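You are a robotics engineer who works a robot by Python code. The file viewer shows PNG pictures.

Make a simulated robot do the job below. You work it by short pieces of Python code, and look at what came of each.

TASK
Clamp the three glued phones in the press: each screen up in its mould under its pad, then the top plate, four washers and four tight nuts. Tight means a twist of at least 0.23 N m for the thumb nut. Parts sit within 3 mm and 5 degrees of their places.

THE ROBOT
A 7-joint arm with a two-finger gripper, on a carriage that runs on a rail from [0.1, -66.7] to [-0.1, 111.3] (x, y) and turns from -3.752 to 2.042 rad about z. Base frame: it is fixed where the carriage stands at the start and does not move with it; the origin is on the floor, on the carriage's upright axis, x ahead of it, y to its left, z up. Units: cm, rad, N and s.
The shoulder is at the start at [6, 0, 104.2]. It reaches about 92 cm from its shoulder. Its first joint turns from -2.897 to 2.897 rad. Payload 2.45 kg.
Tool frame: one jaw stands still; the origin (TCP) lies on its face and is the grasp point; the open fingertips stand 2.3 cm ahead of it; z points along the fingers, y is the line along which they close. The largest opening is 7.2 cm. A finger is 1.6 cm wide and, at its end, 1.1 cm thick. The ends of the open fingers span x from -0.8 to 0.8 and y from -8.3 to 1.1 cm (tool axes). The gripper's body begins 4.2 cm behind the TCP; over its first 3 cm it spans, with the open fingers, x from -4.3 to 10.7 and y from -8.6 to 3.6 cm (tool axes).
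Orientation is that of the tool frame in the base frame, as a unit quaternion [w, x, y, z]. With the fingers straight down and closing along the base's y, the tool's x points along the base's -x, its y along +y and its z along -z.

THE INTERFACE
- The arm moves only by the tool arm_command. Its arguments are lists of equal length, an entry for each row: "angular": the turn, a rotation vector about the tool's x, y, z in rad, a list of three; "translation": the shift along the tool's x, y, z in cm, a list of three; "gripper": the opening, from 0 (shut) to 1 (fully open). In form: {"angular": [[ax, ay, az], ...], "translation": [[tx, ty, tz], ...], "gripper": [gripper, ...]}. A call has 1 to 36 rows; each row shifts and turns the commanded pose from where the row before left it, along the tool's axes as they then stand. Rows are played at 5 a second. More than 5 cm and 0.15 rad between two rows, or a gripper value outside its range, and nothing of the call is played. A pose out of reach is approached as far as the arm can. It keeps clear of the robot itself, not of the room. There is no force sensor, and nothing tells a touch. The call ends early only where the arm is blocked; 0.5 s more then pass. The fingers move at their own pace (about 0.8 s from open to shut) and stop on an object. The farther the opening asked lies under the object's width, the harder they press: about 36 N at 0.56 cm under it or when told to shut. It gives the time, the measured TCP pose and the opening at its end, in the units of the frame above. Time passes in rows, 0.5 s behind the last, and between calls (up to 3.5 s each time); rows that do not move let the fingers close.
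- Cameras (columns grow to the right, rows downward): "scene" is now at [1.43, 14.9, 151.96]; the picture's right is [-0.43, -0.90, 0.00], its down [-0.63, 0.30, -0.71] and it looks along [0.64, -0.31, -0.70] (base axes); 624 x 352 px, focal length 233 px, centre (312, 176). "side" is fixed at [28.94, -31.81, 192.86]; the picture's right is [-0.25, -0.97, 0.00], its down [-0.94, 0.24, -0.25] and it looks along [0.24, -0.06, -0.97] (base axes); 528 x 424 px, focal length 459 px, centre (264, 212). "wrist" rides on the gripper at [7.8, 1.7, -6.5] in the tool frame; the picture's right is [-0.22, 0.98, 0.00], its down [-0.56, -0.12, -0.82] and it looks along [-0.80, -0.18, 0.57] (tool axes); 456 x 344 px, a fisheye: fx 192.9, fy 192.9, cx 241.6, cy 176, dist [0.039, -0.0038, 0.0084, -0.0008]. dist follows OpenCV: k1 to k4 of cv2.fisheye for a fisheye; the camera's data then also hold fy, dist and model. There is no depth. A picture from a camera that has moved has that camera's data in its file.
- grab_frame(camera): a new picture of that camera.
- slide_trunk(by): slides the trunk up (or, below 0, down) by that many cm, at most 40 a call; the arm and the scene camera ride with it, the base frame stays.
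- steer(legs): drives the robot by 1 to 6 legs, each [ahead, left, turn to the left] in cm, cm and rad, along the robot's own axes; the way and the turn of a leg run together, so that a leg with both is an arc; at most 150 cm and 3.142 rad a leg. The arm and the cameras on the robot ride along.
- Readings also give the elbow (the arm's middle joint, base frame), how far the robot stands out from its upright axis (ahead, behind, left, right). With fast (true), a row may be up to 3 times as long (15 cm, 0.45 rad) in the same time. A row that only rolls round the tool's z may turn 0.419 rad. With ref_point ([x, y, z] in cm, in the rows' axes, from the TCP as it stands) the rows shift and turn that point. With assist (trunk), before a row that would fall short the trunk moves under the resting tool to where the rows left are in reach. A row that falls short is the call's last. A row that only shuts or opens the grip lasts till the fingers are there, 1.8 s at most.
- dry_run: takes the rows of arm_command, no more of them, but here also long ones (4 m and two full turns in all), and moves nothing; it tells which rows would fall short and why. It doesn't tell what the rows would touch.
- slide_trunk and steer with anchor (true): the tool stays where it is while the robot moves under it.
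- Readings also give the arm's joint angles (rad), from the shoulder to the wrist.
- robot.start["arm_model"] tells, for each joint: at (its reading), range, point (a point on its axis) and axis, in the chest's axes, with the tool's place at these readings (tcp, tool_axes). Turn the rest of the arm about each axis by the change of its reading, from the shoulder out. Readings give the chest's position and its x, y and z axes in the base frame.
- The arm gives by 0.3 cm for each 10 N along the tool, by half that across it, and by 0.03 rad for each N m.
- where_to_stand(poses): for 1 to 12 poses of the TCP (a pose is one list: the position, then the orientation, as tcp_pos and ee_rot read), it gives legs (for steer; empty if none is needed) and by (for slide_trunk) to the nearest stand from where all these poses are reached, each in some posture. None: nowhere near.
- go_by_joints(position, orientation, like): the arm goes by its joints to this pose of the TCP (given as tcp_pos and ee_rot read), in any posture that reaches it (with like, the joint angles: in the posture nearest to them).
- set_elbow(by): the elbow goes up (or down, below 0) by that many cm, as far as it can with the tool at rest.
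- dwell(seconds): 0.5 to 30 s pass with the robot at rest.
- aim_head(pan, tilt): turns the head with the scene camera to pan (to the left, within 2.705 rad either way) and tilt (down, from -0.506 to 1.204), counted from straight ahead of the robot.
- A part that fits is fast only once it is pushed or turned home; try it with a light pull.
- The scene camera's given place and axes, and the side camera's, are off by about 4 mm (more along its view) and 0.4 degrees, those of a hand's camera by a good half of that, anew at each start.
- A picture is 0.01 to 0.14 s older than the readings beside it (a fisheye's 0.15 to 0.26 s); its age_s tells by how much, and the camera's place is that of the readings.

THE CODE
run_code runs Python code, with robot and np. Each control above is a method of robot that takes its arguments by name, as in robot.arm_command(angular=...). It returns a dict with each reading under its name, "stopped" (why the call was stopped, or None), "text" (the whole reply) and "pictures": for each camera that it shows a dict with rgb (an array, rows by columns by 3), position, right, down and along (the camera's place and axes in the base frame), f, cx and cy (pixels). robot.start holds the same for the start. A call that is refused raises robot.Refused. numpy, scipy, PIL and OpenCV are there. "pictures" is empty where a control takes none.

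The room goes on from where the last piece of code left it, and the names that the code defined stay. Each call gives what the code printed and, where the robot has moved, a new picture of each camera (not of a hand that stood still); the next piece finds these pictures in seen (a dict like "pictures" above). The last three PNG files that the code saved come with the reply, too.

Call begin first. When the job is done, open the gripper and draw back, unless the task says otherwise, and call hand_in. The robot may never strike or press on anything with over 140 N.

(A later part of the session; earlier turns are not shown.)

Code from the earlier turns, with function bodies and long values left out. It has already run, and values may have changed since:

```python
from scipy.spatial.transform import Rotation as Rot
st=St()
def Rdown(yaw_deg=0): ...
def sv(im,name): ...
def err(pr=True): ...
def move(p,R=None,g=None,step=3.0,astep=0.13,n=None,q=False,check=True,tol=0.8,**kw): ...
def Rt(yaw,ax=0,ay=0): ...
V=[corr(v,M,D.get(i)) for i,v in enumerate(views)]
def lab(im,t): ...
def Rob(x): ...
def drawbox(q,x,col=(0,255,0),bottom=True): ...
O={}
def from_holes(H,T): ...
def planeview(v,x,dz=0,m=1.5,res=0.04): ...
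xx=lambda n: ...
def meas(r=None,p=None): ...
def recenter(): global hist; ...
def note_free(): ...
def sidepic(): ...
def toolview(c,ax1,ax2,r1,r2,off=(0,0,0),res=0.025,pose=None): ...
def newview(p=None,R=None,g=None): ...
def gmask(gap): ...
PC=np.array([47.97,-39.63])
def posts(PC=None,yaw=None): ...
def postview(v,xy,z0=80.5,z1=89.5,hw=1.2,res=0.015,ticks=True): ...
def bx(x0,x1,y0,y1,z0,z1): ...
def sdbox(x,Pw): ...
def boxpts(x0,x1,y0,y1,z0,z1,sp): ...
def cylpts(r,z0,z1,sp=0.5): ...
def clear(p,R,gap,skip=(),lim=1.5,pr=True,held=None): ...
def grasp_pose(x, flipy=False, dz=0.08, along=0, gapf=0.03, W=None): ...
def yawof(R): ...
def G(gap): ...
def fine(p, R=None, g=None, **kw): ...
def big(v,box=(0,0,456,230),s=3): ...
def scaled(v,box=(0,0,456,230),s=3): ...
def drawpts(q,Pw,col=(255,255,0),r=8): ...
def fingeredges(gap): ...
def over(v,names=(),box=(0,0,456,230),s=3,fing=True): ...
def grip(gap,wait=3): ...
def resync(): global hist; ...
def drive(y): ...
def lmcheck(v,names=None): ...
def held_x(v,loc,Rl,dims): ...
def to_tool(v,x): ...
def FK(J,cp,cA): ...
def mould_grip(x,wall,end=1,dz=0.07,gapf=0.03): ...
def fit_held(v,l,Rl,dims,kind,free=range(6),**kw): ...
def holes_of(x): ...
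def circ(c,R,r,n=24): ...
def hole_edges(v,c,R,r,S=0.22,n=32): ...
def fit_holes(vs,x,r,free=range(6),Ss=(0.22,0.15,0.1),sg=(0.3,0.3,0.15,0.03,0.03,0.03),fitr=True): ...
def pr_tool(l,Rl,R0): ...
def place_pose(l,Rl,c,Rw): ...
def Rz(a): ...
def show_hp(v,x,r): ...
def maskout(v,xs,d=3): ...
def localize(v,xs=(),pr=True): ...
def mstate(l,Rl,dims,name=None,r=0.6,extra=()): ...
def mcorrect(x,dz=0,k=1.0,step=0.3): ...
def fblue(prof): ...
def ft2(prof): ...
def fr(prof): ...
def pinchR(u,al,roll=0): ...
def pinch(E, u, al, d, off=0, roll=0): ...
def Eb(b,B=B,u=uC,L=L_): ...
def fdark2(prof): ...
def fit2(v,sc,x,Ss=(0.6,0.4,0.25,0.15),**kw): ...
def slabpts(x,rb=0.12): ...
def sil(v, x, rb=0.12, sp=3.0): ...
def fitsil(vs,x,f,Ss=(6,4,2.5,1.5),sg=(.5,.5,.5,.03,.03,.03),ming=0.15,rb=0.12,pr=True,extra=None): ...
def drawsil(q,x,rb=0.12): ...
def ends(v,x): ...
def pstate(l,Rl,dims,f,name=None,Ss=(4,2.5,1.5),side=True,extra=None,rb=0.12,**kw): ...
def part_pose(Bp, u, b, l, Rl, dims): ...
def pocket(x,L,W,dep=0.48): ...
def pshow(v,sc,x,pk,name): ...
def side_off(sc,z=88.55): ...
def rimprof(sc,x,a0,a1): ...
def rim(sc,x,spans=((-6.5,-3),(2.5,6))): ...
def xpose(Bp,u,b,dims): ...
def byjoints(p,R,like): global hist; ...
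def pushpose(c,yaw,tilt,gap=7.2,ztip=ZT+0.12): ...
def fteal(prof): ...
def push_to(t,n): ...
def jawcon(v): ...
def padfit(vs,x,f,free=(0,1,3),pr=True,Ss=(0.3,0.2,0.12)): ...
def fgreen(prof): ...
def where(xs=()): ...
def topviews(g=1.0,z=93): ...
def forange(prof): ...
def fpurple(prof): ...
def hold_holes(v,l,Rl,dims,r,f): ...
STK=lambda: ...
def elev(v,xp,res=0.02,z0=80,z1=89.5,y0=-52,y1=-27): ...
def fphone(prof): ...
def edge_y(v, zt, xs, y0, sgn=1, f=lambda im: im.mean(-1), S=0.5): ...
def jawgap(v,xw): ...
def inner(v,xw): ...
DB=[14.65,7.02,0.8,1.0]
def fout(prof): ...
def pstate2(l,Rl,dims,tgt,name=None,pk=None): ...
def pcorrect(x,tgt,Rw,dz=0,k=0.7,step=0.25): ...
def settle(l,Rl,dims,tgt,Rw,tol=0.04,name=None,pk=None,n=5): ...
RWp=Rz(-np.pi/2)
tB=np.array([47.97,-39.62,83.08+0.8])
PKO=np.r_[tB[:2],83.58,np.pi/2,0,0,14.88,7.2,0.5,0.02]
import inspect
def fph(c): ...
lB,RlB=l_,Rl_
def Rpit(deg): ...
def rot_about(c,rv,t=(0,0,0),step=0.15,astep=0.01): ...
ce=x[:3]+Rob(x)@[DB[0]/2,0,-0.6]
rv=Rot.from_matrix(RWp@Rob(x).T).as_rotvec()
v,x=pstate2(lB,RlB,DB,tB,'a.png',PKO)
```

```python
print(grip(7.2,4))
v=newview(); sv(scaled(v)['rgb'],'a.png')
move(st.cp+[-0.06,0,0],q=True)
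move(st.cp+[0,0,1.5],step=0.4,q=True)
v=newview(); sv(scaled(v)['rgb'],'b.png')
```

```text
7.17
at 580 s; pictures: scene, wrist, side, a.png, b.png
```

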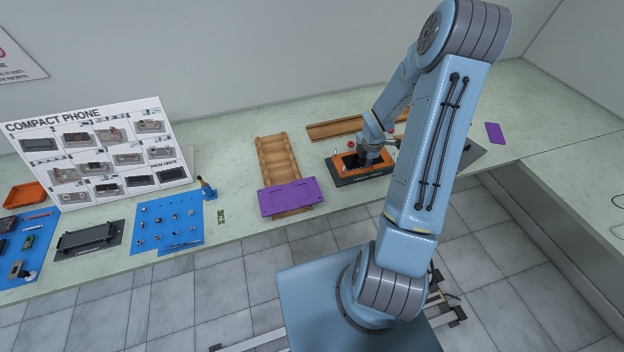

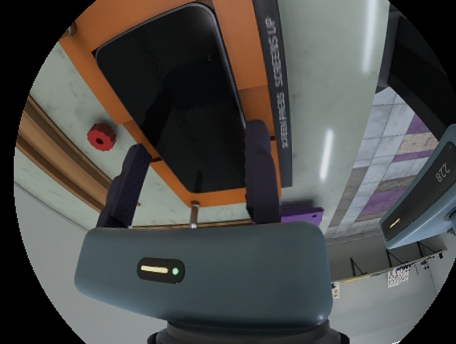

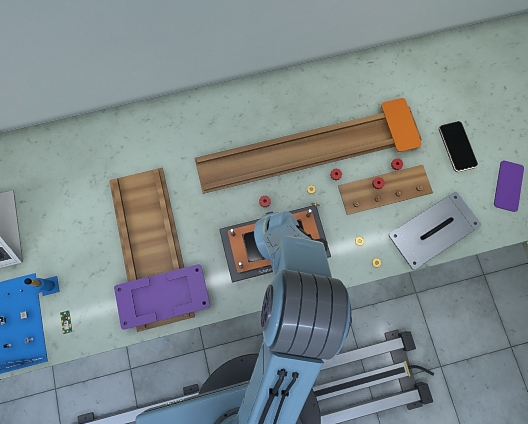

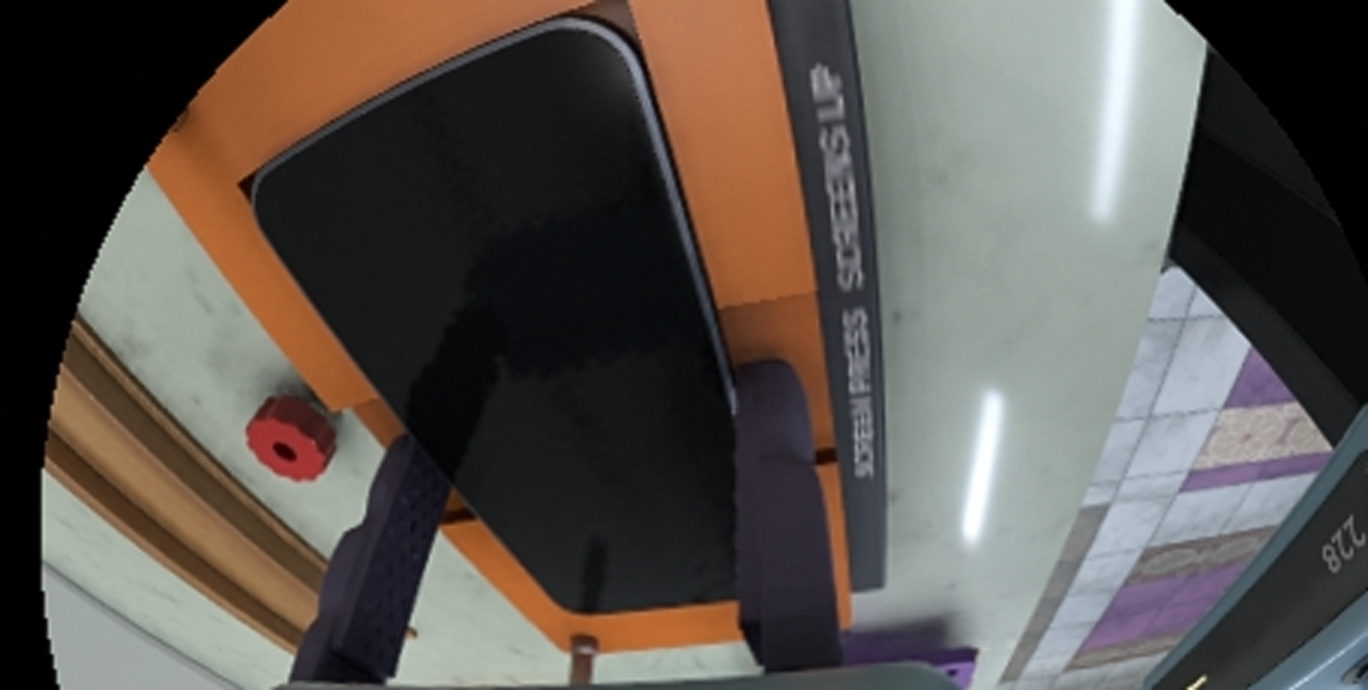

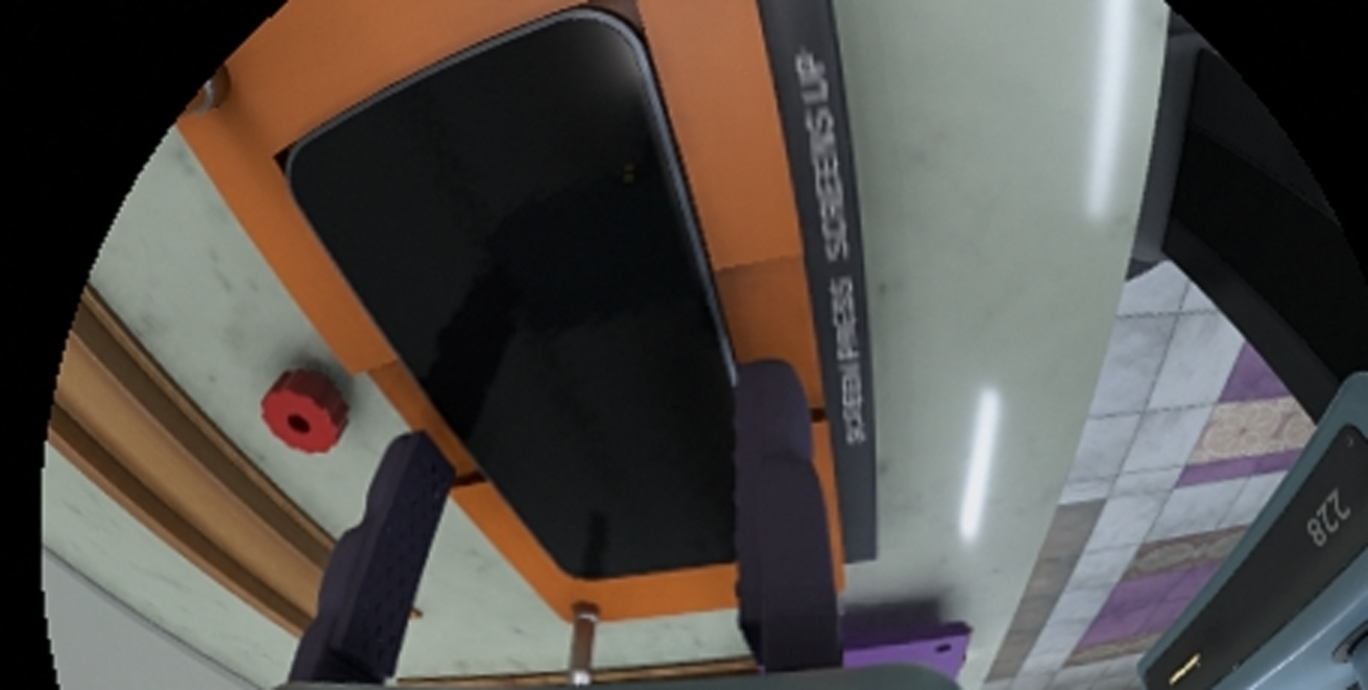

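```python
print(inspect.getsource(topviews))
move(st.cp+[0,0,8],q=True)
vs=topviews(7.2,93)
xB=np.r_[tB,-np.pi/2,0,0,DB]
xb=fitsil(vs,xB,fph,Ss=(4,2.5,1.5),sg=(.3,.3,.3,.02,.02,.02))
move([40,-40,96],Rdown(0),q=True)
vf=newview([37.5,-47.5,85.1],Rt(0,0,-30))
sv(elev(vf,PC[0]-5.3),'a.png'); sv(planeview(vs[0],xB,0,2.5,0.025),'b.png')
```

```text
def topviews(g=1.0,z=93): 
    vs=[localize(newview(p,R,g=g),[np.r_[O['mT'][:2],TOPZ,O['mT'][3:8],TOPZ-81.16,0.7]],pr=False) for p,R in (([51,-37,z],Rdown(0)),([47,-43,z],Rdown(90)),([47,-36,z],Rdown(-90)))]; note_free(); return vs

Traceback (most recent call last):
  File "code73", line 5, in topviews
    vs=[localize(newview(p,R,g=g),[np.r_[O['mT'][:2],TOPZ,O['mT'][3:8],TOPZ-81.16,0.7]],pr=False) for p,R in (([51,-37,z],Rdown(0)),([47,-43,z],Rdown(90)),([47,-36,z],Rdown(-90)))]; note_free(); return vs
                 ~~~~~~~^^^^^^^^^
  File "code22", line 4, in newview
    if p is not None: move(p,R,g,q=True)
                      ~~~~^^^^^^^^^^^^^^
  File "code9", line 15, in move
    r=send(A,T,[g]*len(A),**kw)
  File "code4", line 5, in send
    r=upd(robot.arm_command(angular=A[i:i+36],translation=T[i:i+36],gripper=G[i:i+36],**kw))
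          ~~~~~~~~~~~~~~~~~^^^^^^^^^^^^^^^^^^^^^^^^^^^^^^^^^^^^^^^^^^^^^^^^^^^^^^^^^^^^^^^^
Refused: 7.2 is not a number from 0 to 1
at 581 s; pictures: scene, wrist, side
```

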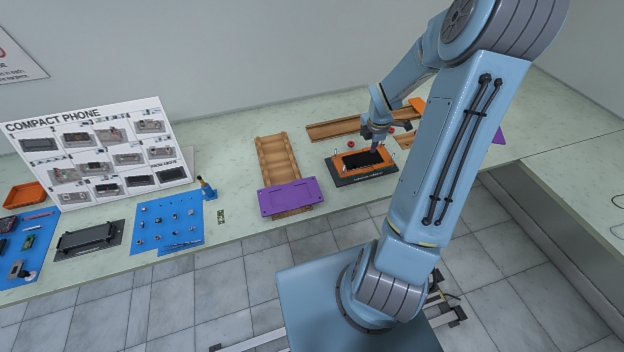

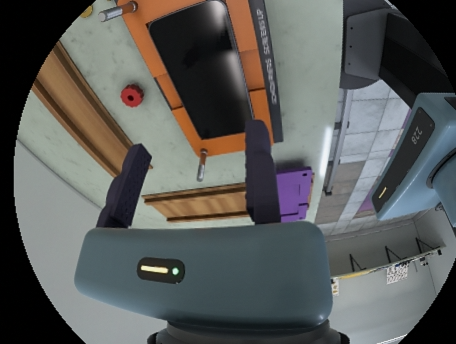

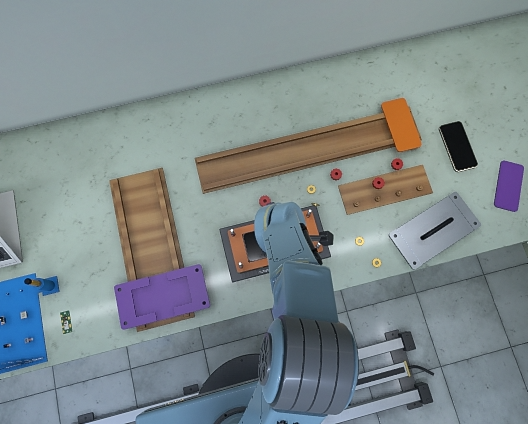

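```python
print(st.cp,st.grip)
st.grip=1.0
vs=topviews(1.0,93)
xB=np.r_[tB,-np.pi/2,0,0,DB]
xb=fitsil(vs,xB,fph,Ss=(4,2.5,1.5),sg=(.3,.3,.3,.02,.02,.02))
move([40,-40,96],Rdown(0),q=True)
vf=newview([37.5,-47.5,85.1],Rt(0,0,-30))
sv(elev(vf,PC[0]-5.3),'a.png'); sv(planeview(vs[0],xB,0,2.5,0.025),'b.png')
```

```text
[ 44.55 -39.44  95.14] 1.0
sil c [ 48.   -39.63  83.92] ypr [-90.15  -0.22  -0.82] n [134, 111, 90] med 0.23
at 598 s; pictures: scene, wrist, side, a.png, b.png
```

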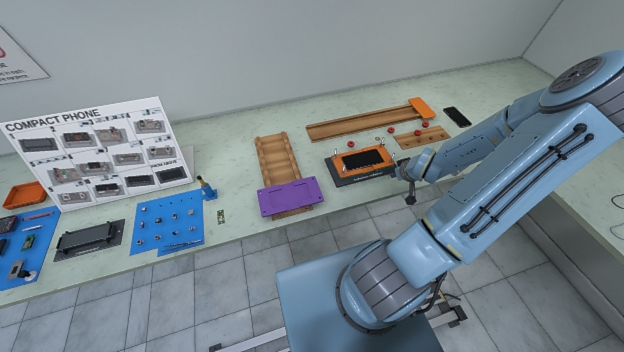

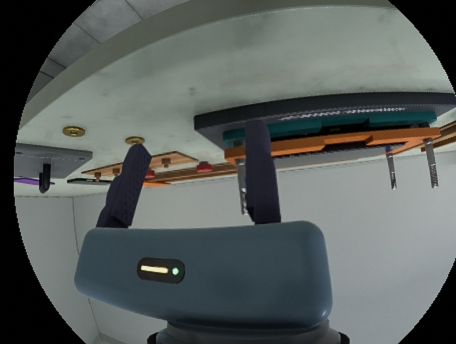

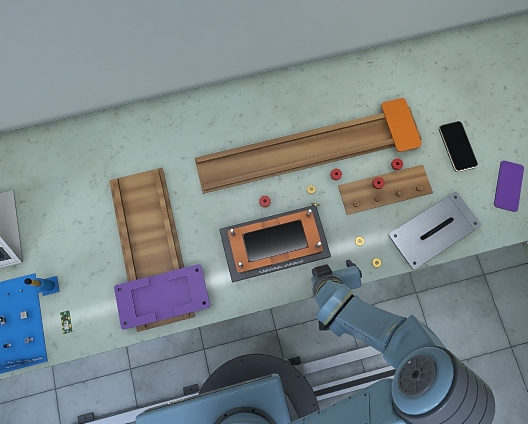

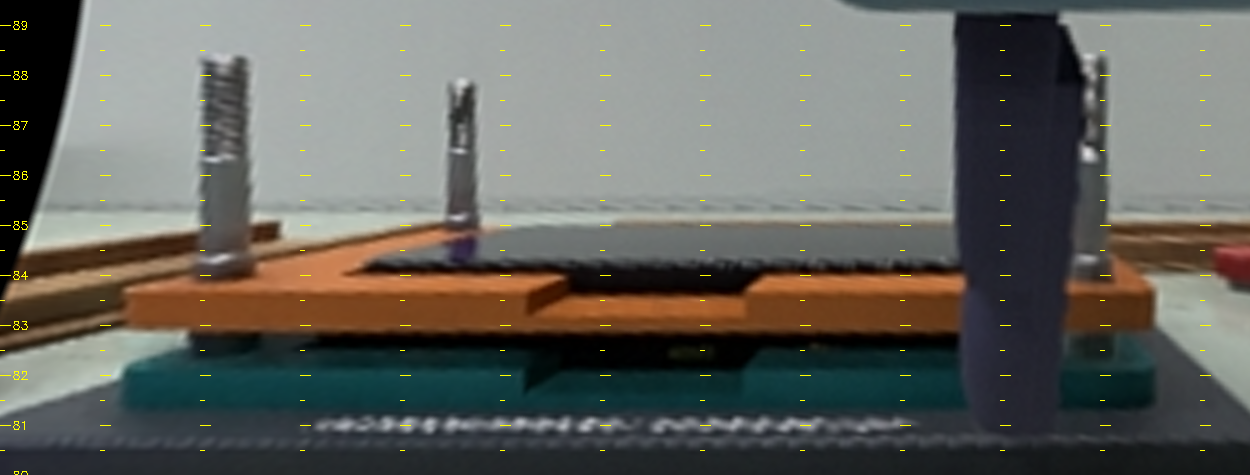

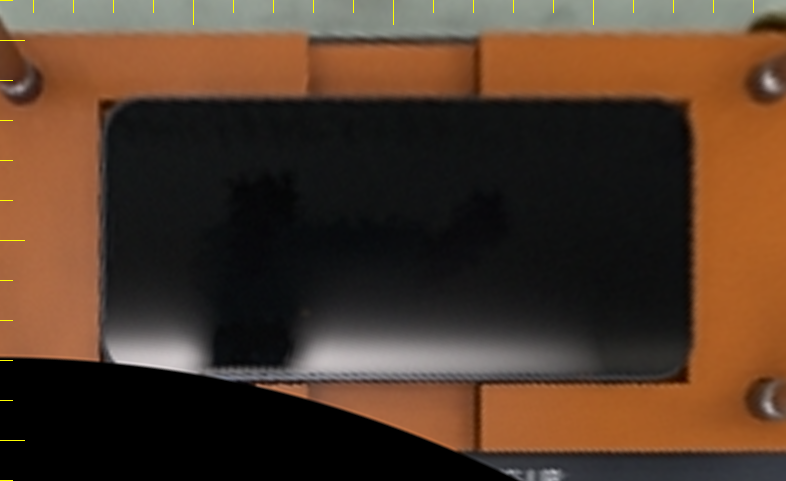

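```python
O['phB']=xB.copy(); O['phB'][:2]=xb[:2]
move([40,-42,96],Rdown(0),q=True)
move([48,-42,100],Rdown(0),q=True)
drive(-54)
print(st.cp,st.p)
```

```text
robot [0.22, -54.3, 0.012] None
[ 48.15 -74.13 100.08] [ 48.15 -74.13 100.08]
at 605 s; pictures: scene, wrist, side
```

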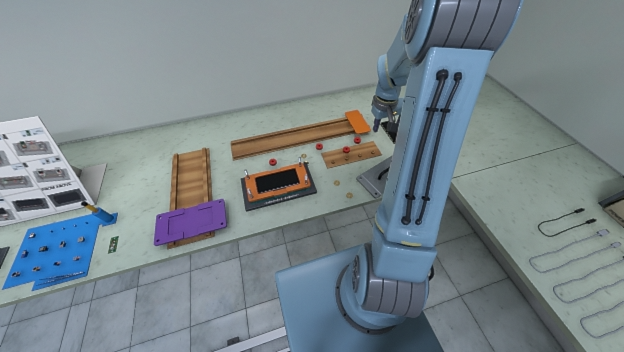

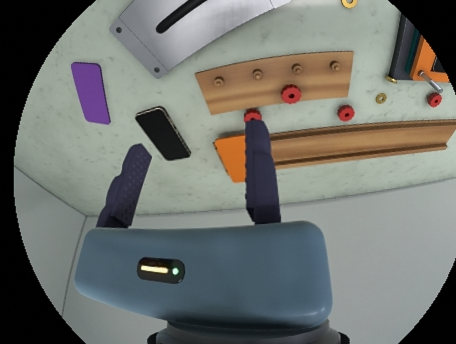

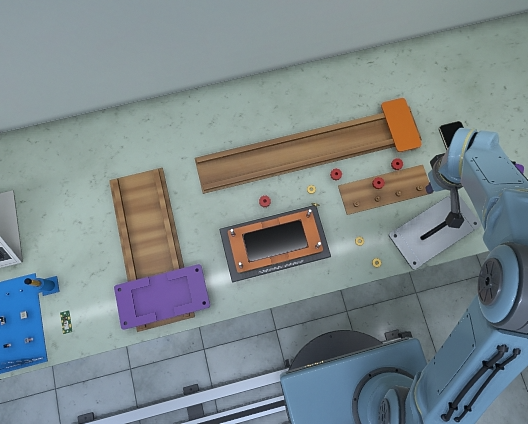

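```python
x=O['padO'].copy(); print(x)
p,R=grasp_pose(x,True,dz=0.03,gapf=0.2); print(p,yawof(R)); clear(p,R,7.2,skip=['padO'])
vs=[newview(p+[0,0,9],Rdown(0),1.0),newview(p+[-1,-3,8],Rdown(-40)),newview(p+[0,0,4],R)]
lmcheck(vs[0])
x1=padfit(vs,x,forange,free=(0,1,2,3,6,7))
for v in vs: padfit([v],x1,forange)
q=scaled(vs[-1]); q['rgb']=drawbox(q,x1); sv(q['rgb'],'a.png')
```

```text
[ 69.97 -79.64  81.87   3.15   0.01  -0.01  14.25   6.69   0.4    1.01]
[ 69.94 -76.11  83.84] 0.33563312696773373
clear: [(1.09, 'fix', 'rackbase'), (1.27, 'mov', 'rackbase'), (1.43, 'mov', 'table')]
c [ 70.15 -79.68  81.53] ypr [180.35   0.29  -0.74] LWT rc [14.62  7.05  0.4   1.01] n 190 views 3 med 0.22 inl 0.86
c [ 70.18 -79.67  81.53] ypr [180.69   0.29  -0.74] LWT rc [14.62  7.05  0.4   1.01] n 64 views 1 med 0.33 inl 0.67
c [ 70.18 -79.68  81.53] ypr [180.08   0.29  -0.74] LWT rc [14.62  7.05  0.4   1.01] n 66 views 1 med 0.16 inl 0.97
c [ 70.11 -79.68  81.53] ypr [180.43   0.29  -0.74] LWT rc [14.62  7.05  0.4   1.01] n 60 views 1 med 0.14 inl 0.98
at 611 s; pictures: scene, wrist, side, a.png
```

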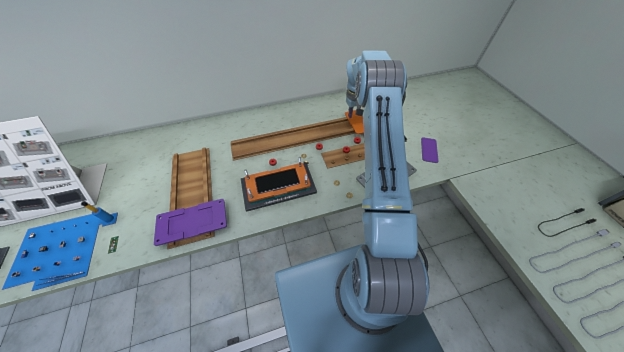

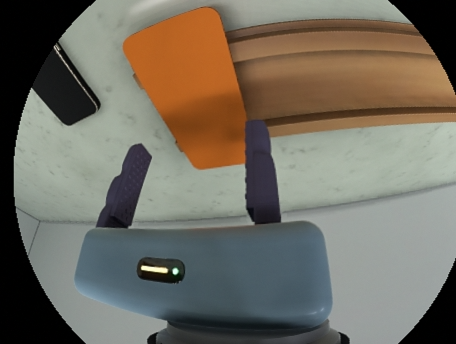

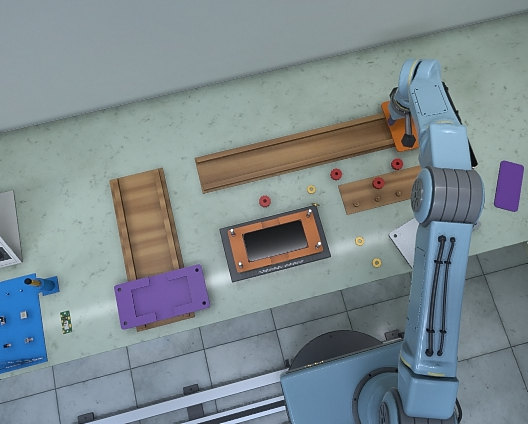

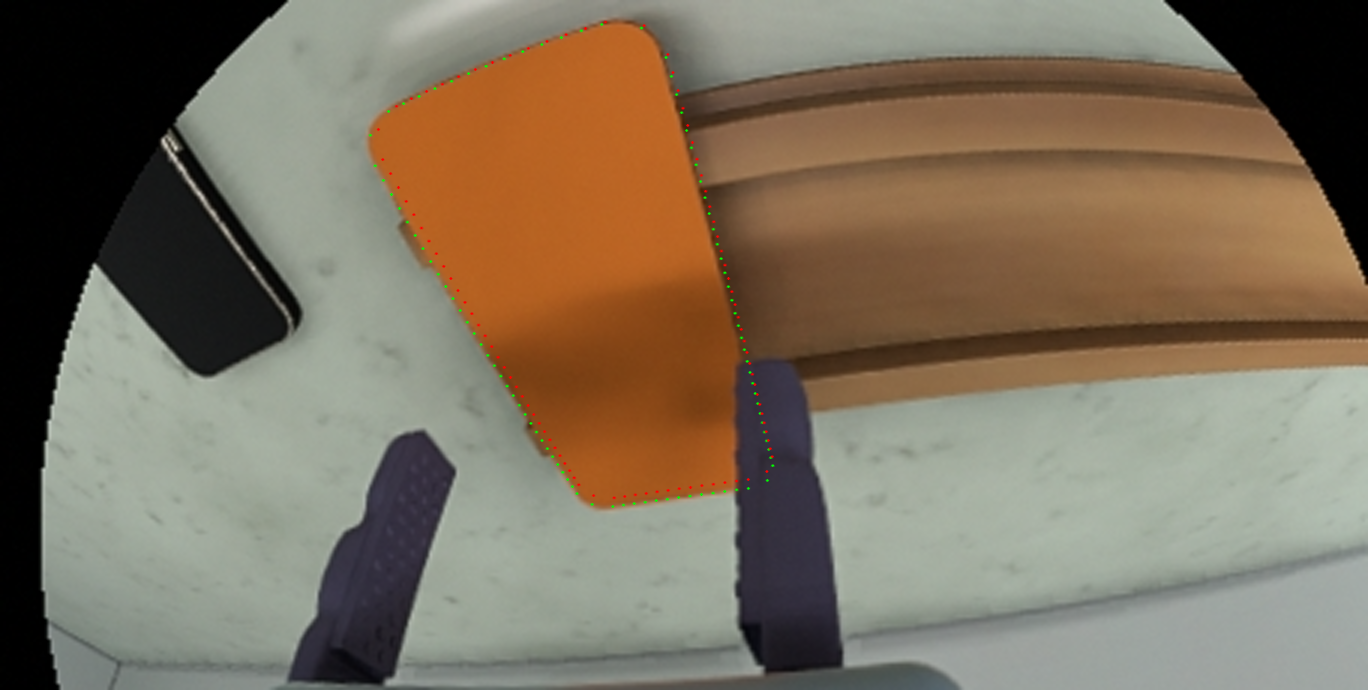

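```python
move(p+[0,0,8],R,q=True)
vs.append(newview([66,-68,88.5],Rt(-60,0,-15)))
print(st.R.round(2), vs[-1]['position'])
vs.append(newview([63,-78,87],Rt(0,0,-20)))
move(p+[0,0,6],R,q=True)
xs=fitsil(vs,x,forange,Ss=(4,2.5,1.5),sg=(.3,.3,.3,.02,.01,.01),rb=0.02)
x1=padfit(vs,x,forange,free=(0,1,2,3,6,7))
x2=padfit(vs,x,forange,free=(0,1,3,6,7))
ims=[]
for v in vs[-2:]:
    q=scaled(v,(0,0,456,230),2); q['rgb']=drawsil(q,xs); ims.append(q['rgb'])
sv(np.vstack(ims),'a.png')
```

```text
[[-0.49  0.86  0.13]
 [ 0.83  0.5  -0.22]
 [-0.26  0.   -0.97]] [ 62.59 -59.27  92.77]
sil c [ 69.93 -79.51  82.01] ypr [180.2    0.11  -0.26] n [84, 117, 122, 65, 79] med 0.35
c [ 70.1  -79.64  81.68] ypr [180.35   0.29  -0.74] LWT rc [14.5   7.01  0.4   1.01] n 283 views 5 med 0.27 inl 0.8
c [ 70.   -79.56  81.87] ypr [180.3    0.29  -0.74] LWT rc [14.3   6.89  0.4   1.01] n 275 views 5 med 0.22 inl 0.85
at 619 s; pictures: scene, wrist, side, a.png
```

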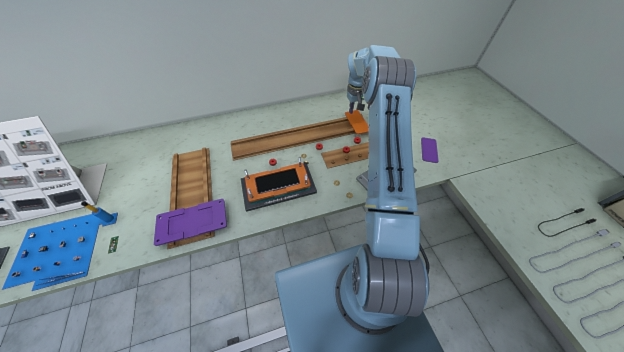

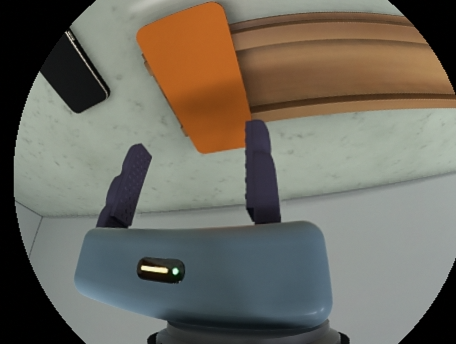

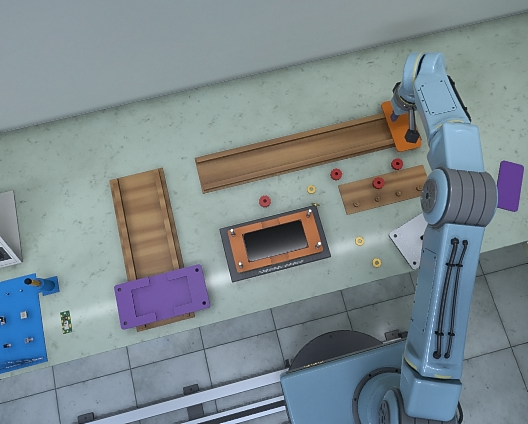

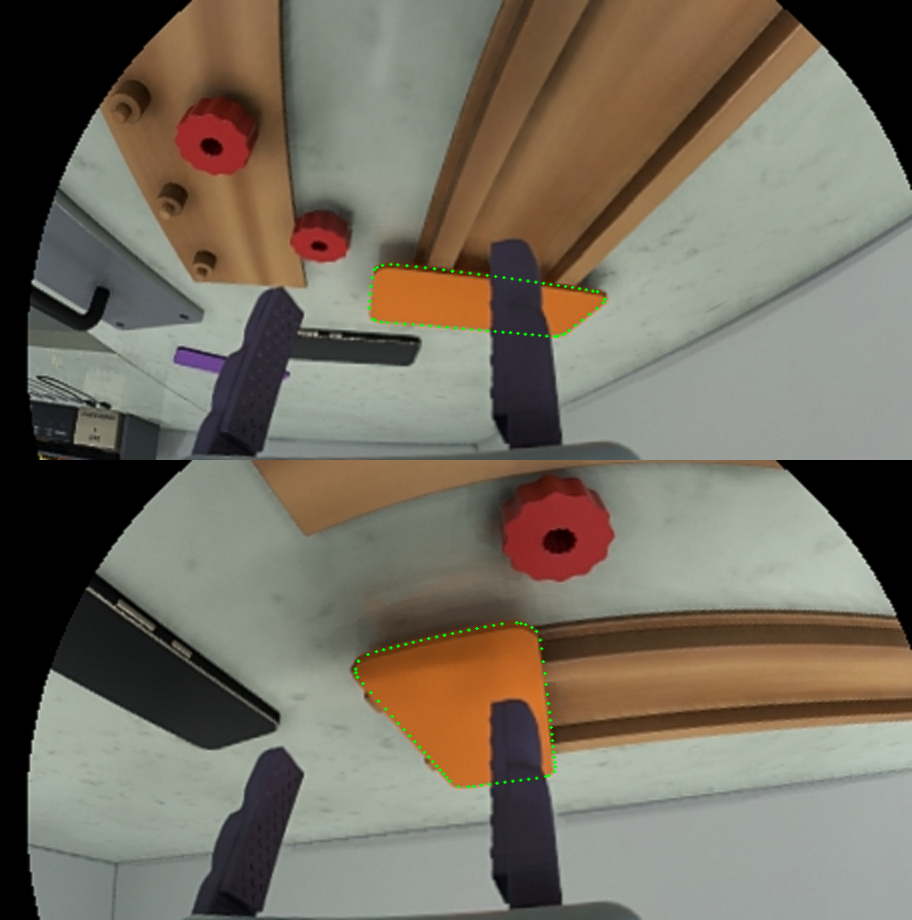

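```python
x=O['padO'].copy(); x[:3]=[69.98,-79.6,81.85]; x[4:6]=0; x[6:8]=14.3,6.7
p,R=grasp_pose(x,True,dz=-0.02,gapf=0.2)
v=newview(p+[0,0,1.0],R); err()
xs=fitsil([v],x,forange,Ss=(4,2.5,1.5),sg=(.3,.3,.1,.02,.003,.003),rb=0.02)
print(to_tool(v,xs)[0])
q=scaled(v); q['rgb']=drawsil(q,xs); sv(q['rgb'],'a.png')
```

```text
err [-0.09 -0.18  0.02] ang [0.008, 0.0, -0.0018]
sil c [ 70.04 -79.57  81.88] ypr [180.25  -0.12   0.13] n [130] med 0.14
[-0.19 -3.39  2.79]
at 620 s; pictures: scene, wrist, side, a.png
```

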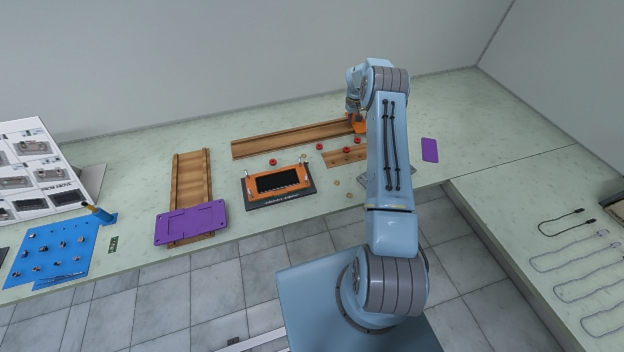

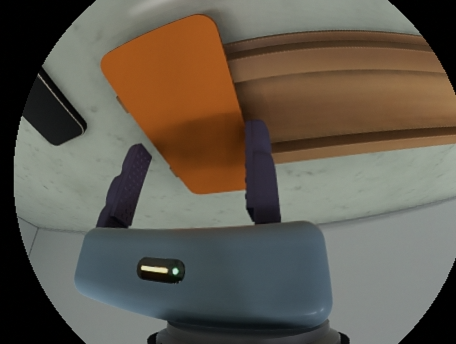

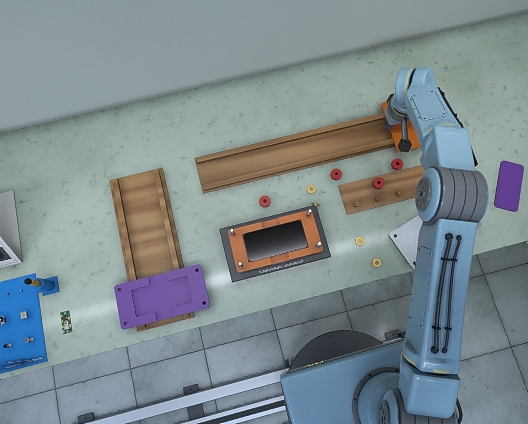

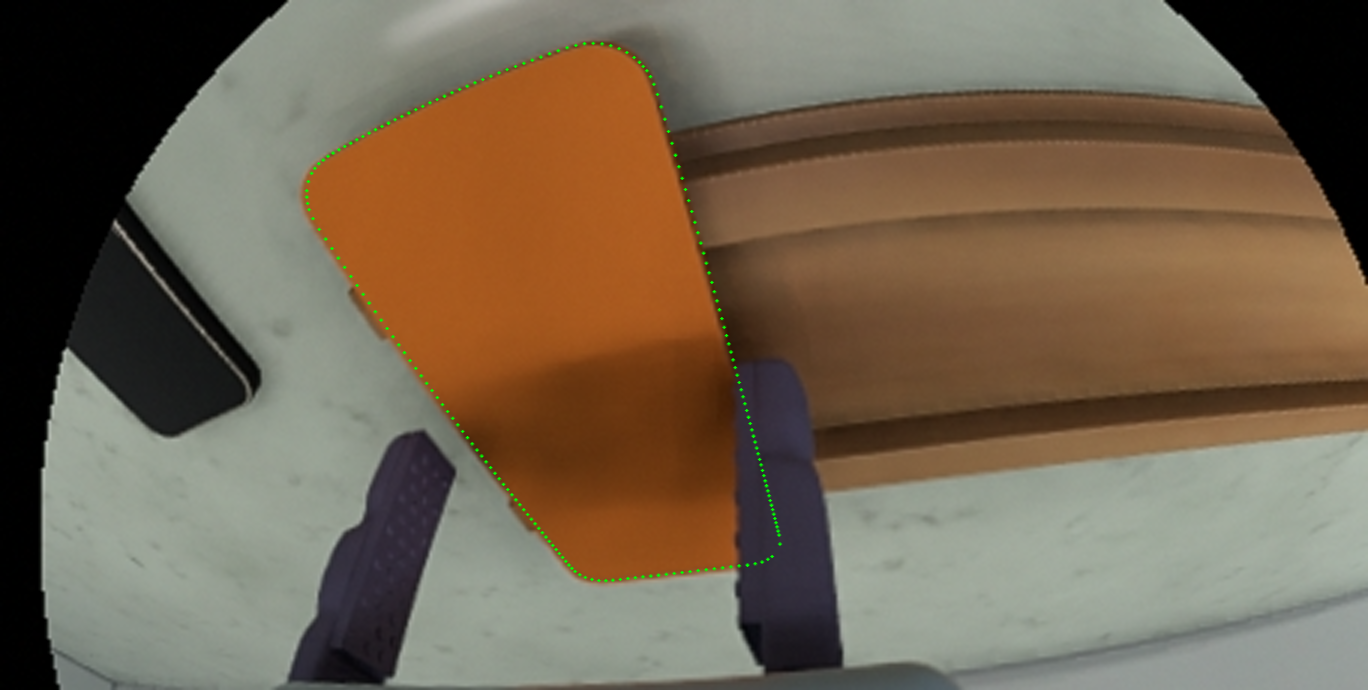

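```python
move(st.cp+[0.12,0.15,-0.3],step=0.3,q=True)
move(st.cp+[0,0,-0.6],step=0.3,q=True)
v=newview(); err()
xs=fitsil([v],xs,forange,Ss=(4,2.5,1.5),sg=(.3,.3,.1,.02,.003,.003),rb=0.02); l=to_tool(v,xs)[0]; print(l)
q=scaled(v); q['rgb']=drawsil(q,xs); sv(q['rgb'],'a.png')
```

```text
err [-0.12  0.06 -0.11] ang [0.008, 0.0, -0.0018]
sil c [ 70.   -79.56  81.85] ypr [180.2   -0.14   0.13] n [130] med 0.14
[-0.08 -3.65  1.92]
at 622 s; pictures: scene, wrist, side, a.png
```

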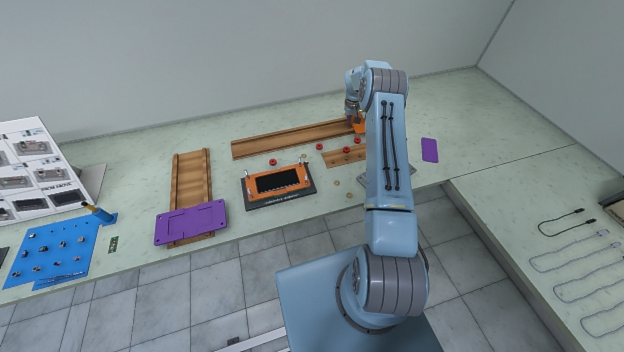

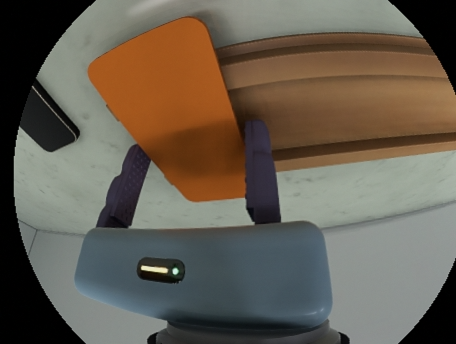

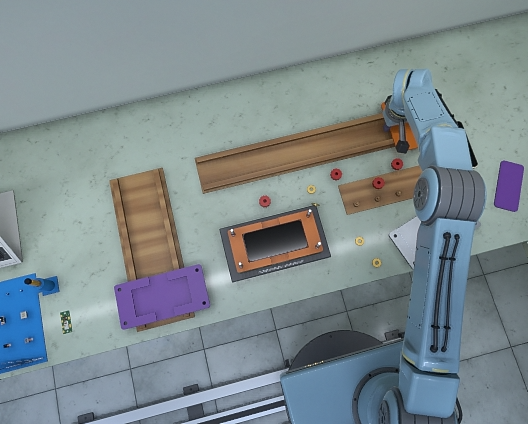

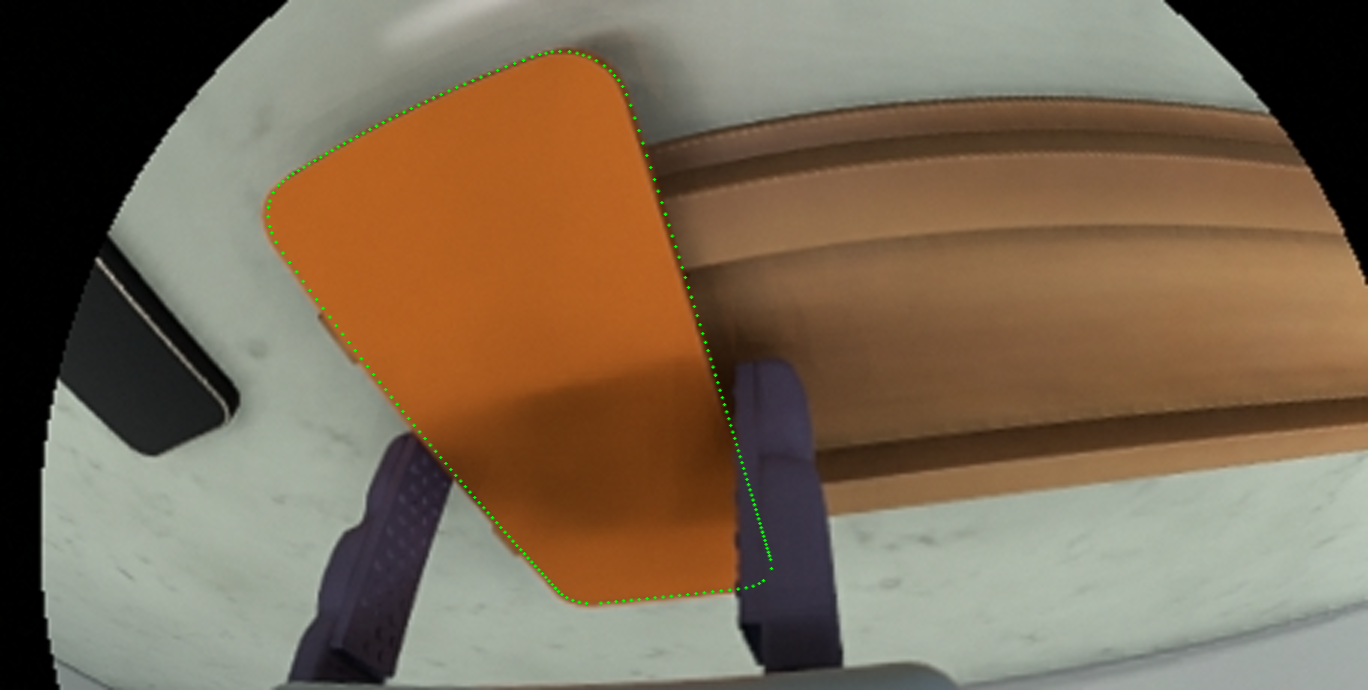

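```python
move(st.cp+[0,-0.2,0],q=True)
print(grip(6.25,4))
move(st.cp+[0,0,1.5],step=0.5,q=True)
v=newview(); print(v['gap'])
move(st.cp+[0,0,8],q=True)
v=newview([60,-52,93],Rdown(45)); print(v['gap'])
DO=[14.3,6.7,0.4,1.0]
l0=np.array([-0.08,-3.32,1.92]); Rl0=to_tool(V[-3],xs)[1]
xh=fitsil([v],held_x(v,l0,Rl0,DO),forange,Ss=(4,2.5,1.5),sg=(.3,.3,.1,.02,.02,.01),rb=0.02)
lO,RlO=to_tool(v,xh); print(lO,RlO.round(3))
q=scaled(v); q['rgb']=drawsil(q,xh); sv(q['rgb'],'a.png')
```

```text
6.6
6.6
6.6
sil c [ 62.01 -54.18  91.12] ypr [-135.19   -0.04    0.11] n [130] med 0.17
[-0.01 -3.25  1.97] [[ 1. -0.  0.]
 [-0. -1.  0.]
 [ 0. -0. -1.]]
at 630 s; pictures: scene, wrist, side, a.png
```

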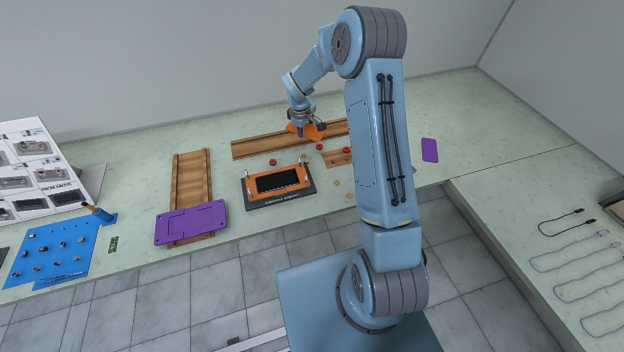

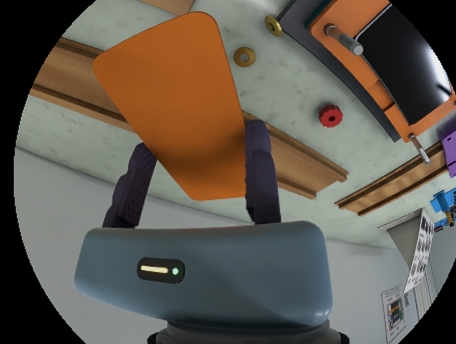

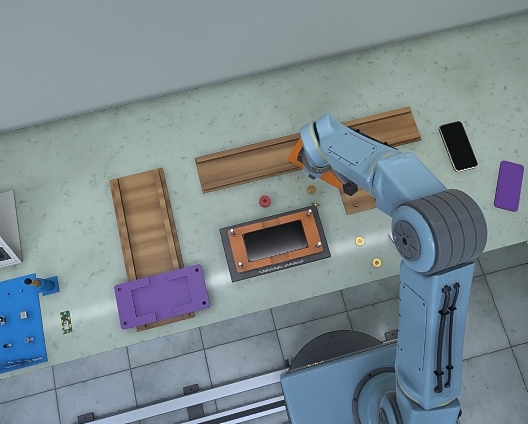

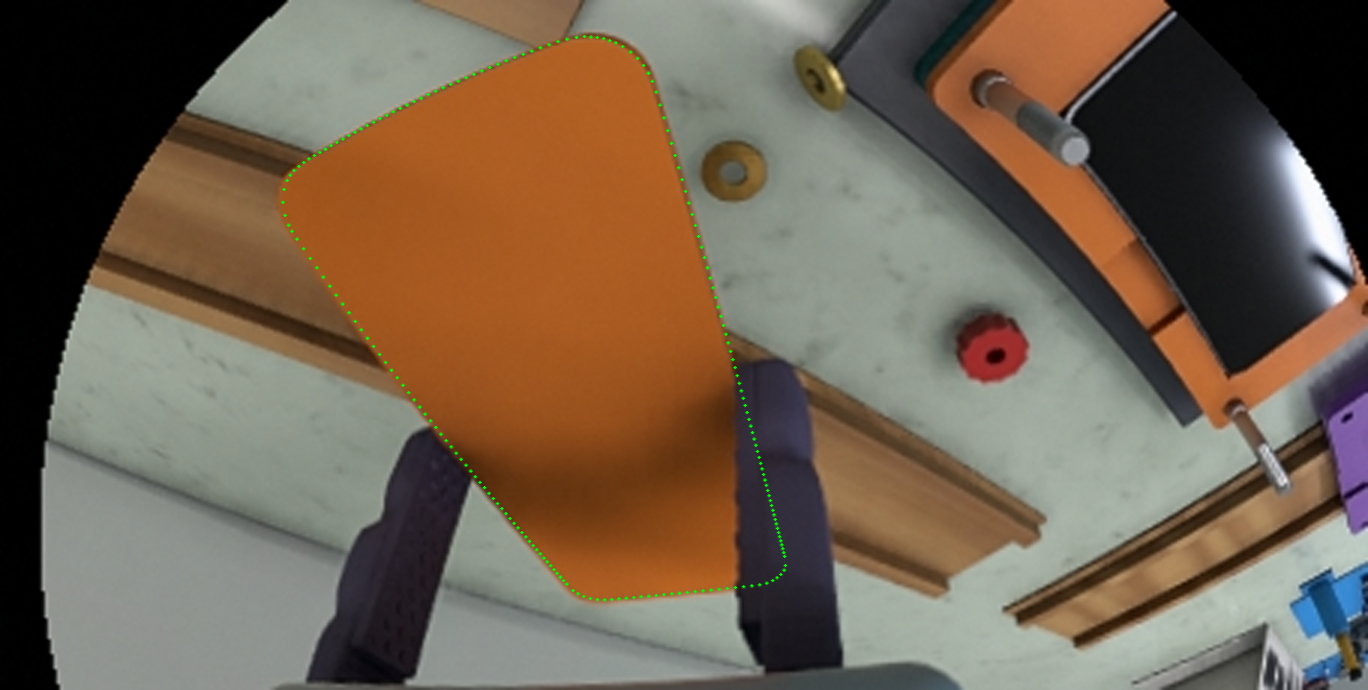

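```python
TOPZ=83.58
tO=np.array([47.98,-39.62,84.30])
p,R=place_pose(lO,RlO,tO,RWp); print(p,yawof(R))
move(p+[0,0,8],R,q=True)
move(p+[0,0,0.7],R,step=1.5,q=True)
v,x=settle(lO,RlO,DO,tO,RWp,name='a.png',pk=O['phB'])
```

```text
[ 44.73 -39.62  86.27] 89.9062750834612
   held-target [-0.14  0.1   0.69] ypr [-89.8   -0.02   0.04] zerr -0.01
   held-target [-0.07 -0.12  0.79] ypr [-89.74   0.06   0.07] zerr 0.08
   held-target [-0.05  0.06  0.79] ypr [-90.29  -0.01   0.03] zerr 0.09
   held-target [ 0.06 -0.04  0.81] ypr [-90.29  -0.01   0.03] zerr 0.11
   held-target [-0.04 -0.    0.82] ypr [-89.72  -0.03  -0.02] zerr 0.11
at 637 s; pictures: scene, wrist, side, a.png
```

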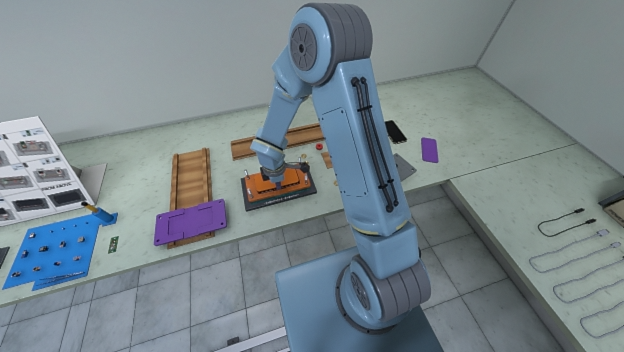

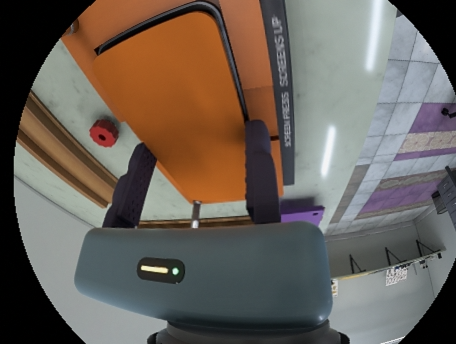

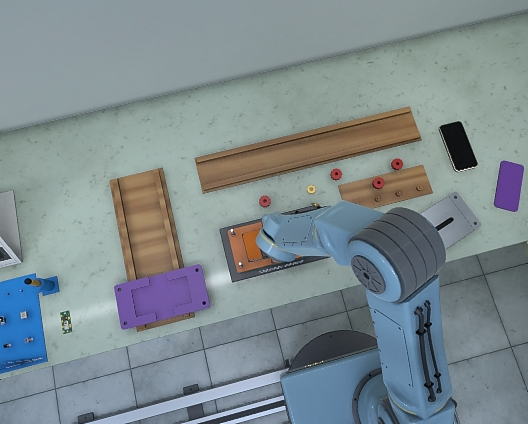

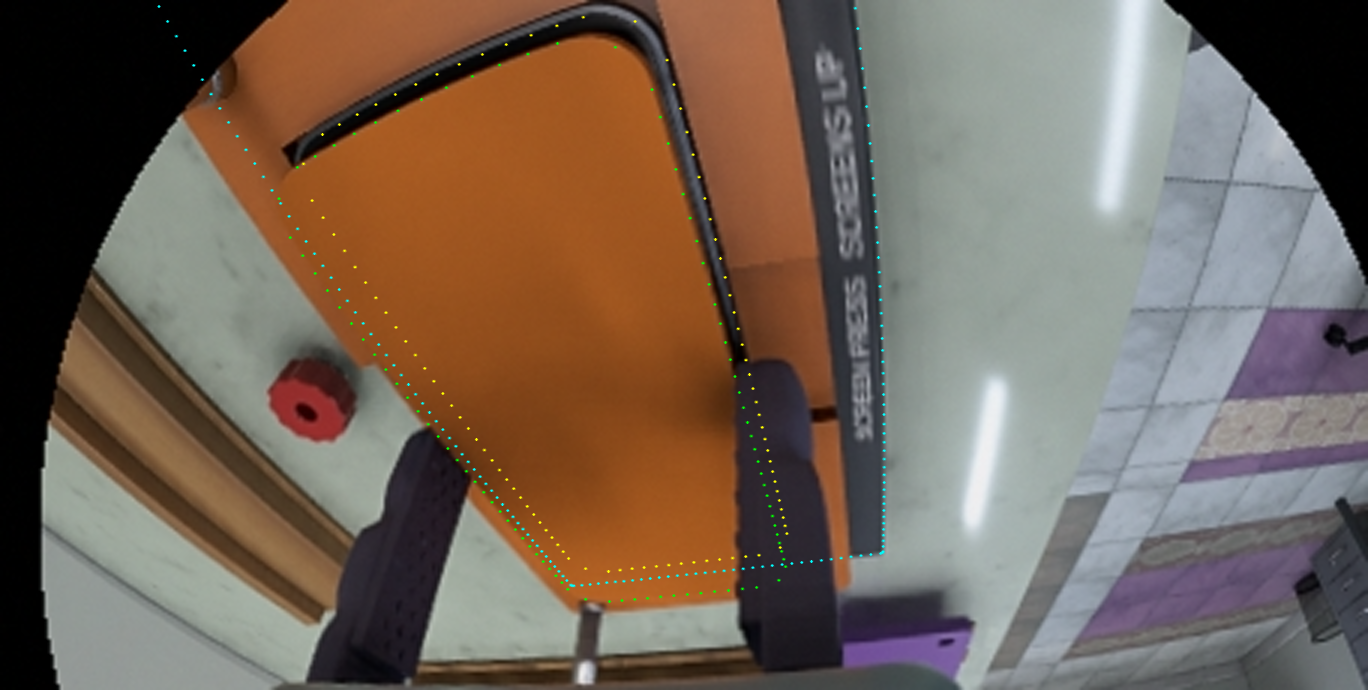

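```python
move(st.cp+[0,0,-0.5],step=0.25,q=True); v,x=pstate2(lO,RlO,DO,tO)
pcorrect(x,tO,RWp,dz=-0.2,k=0.4); v,x=pstate2(lO,RlO,DO,tO)
move(st.cp+[0,0,-0.1],q=True); v,x=pstate2(lO,RlO,DO,tO,'a.png',O['phB'])
```

```text
held-target [-0.05  0.04  0.28] ypr [-89.78  -0.06   0.07] zerr 0.07
   held-target [-0.04  0.06  0.15] ypr [-89.73  -0.     0.05] zerr 0.14
   held-target [-0.03  0.06  0.15] ypr [-89.76   0.03   0.1 ] zerr 0.23
at 640 s; pictures: scene, wrist, side, a.png
```

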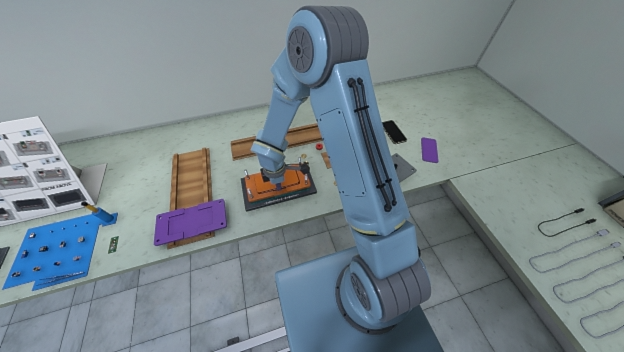

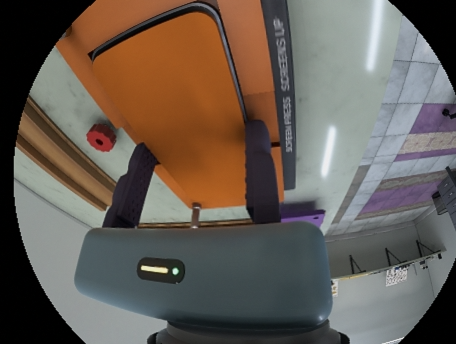

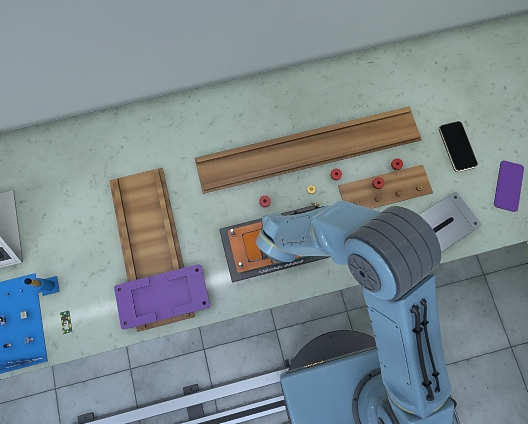

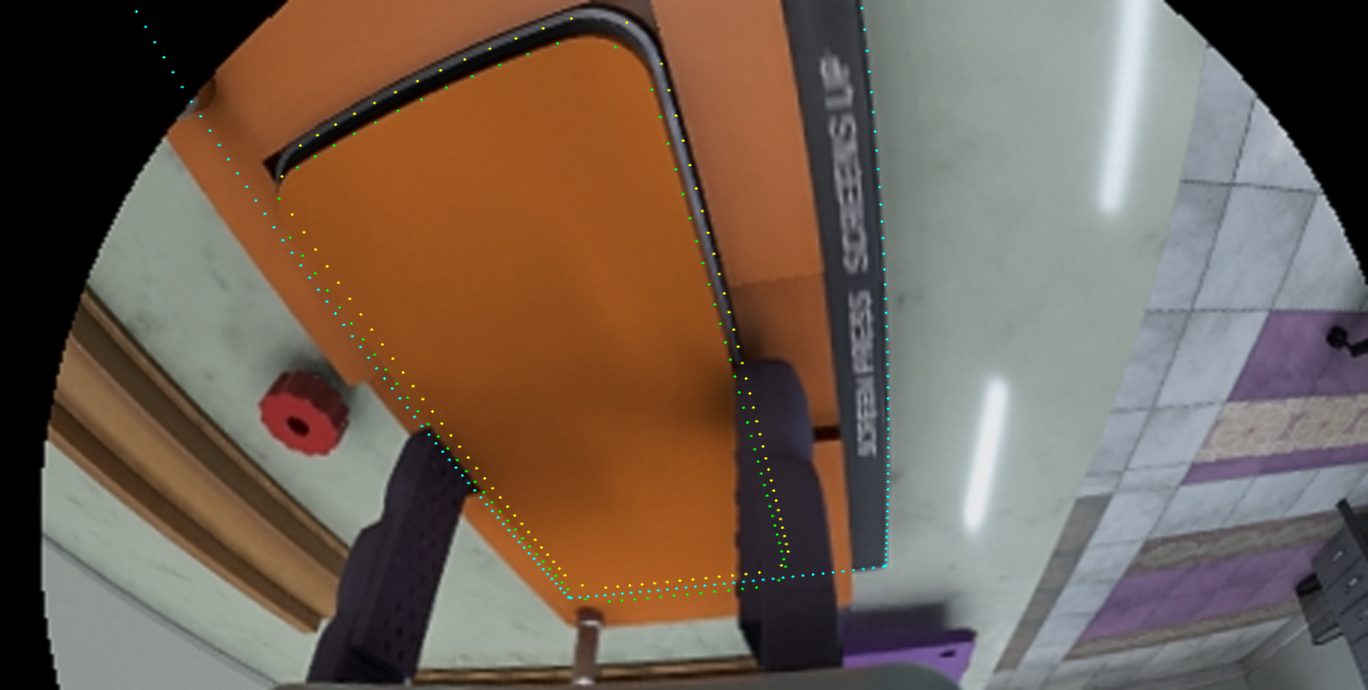

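```python
move(st.cp+[0,0,0.12],q=True)
print(grip(7.2,4))
move(st.cp+[-0.25,0,0.05],q=True)
move(st.cp+[0,0,1.0],step=0.4,q=True)
move(st.cp+[0,0,6],q=True)
vs=topviews(1.0,93)
xO=np.r_[tO+[0,0,0.1],-np.pi/2,0,0,DO]
ims=[planeview(v,xO,0,1.5,0.025) for v in vs]
sv(np.vstack(ims),'a.png')
```

```text
7.19
at 657 s; pictures: scene, wrist, side, a.png
```

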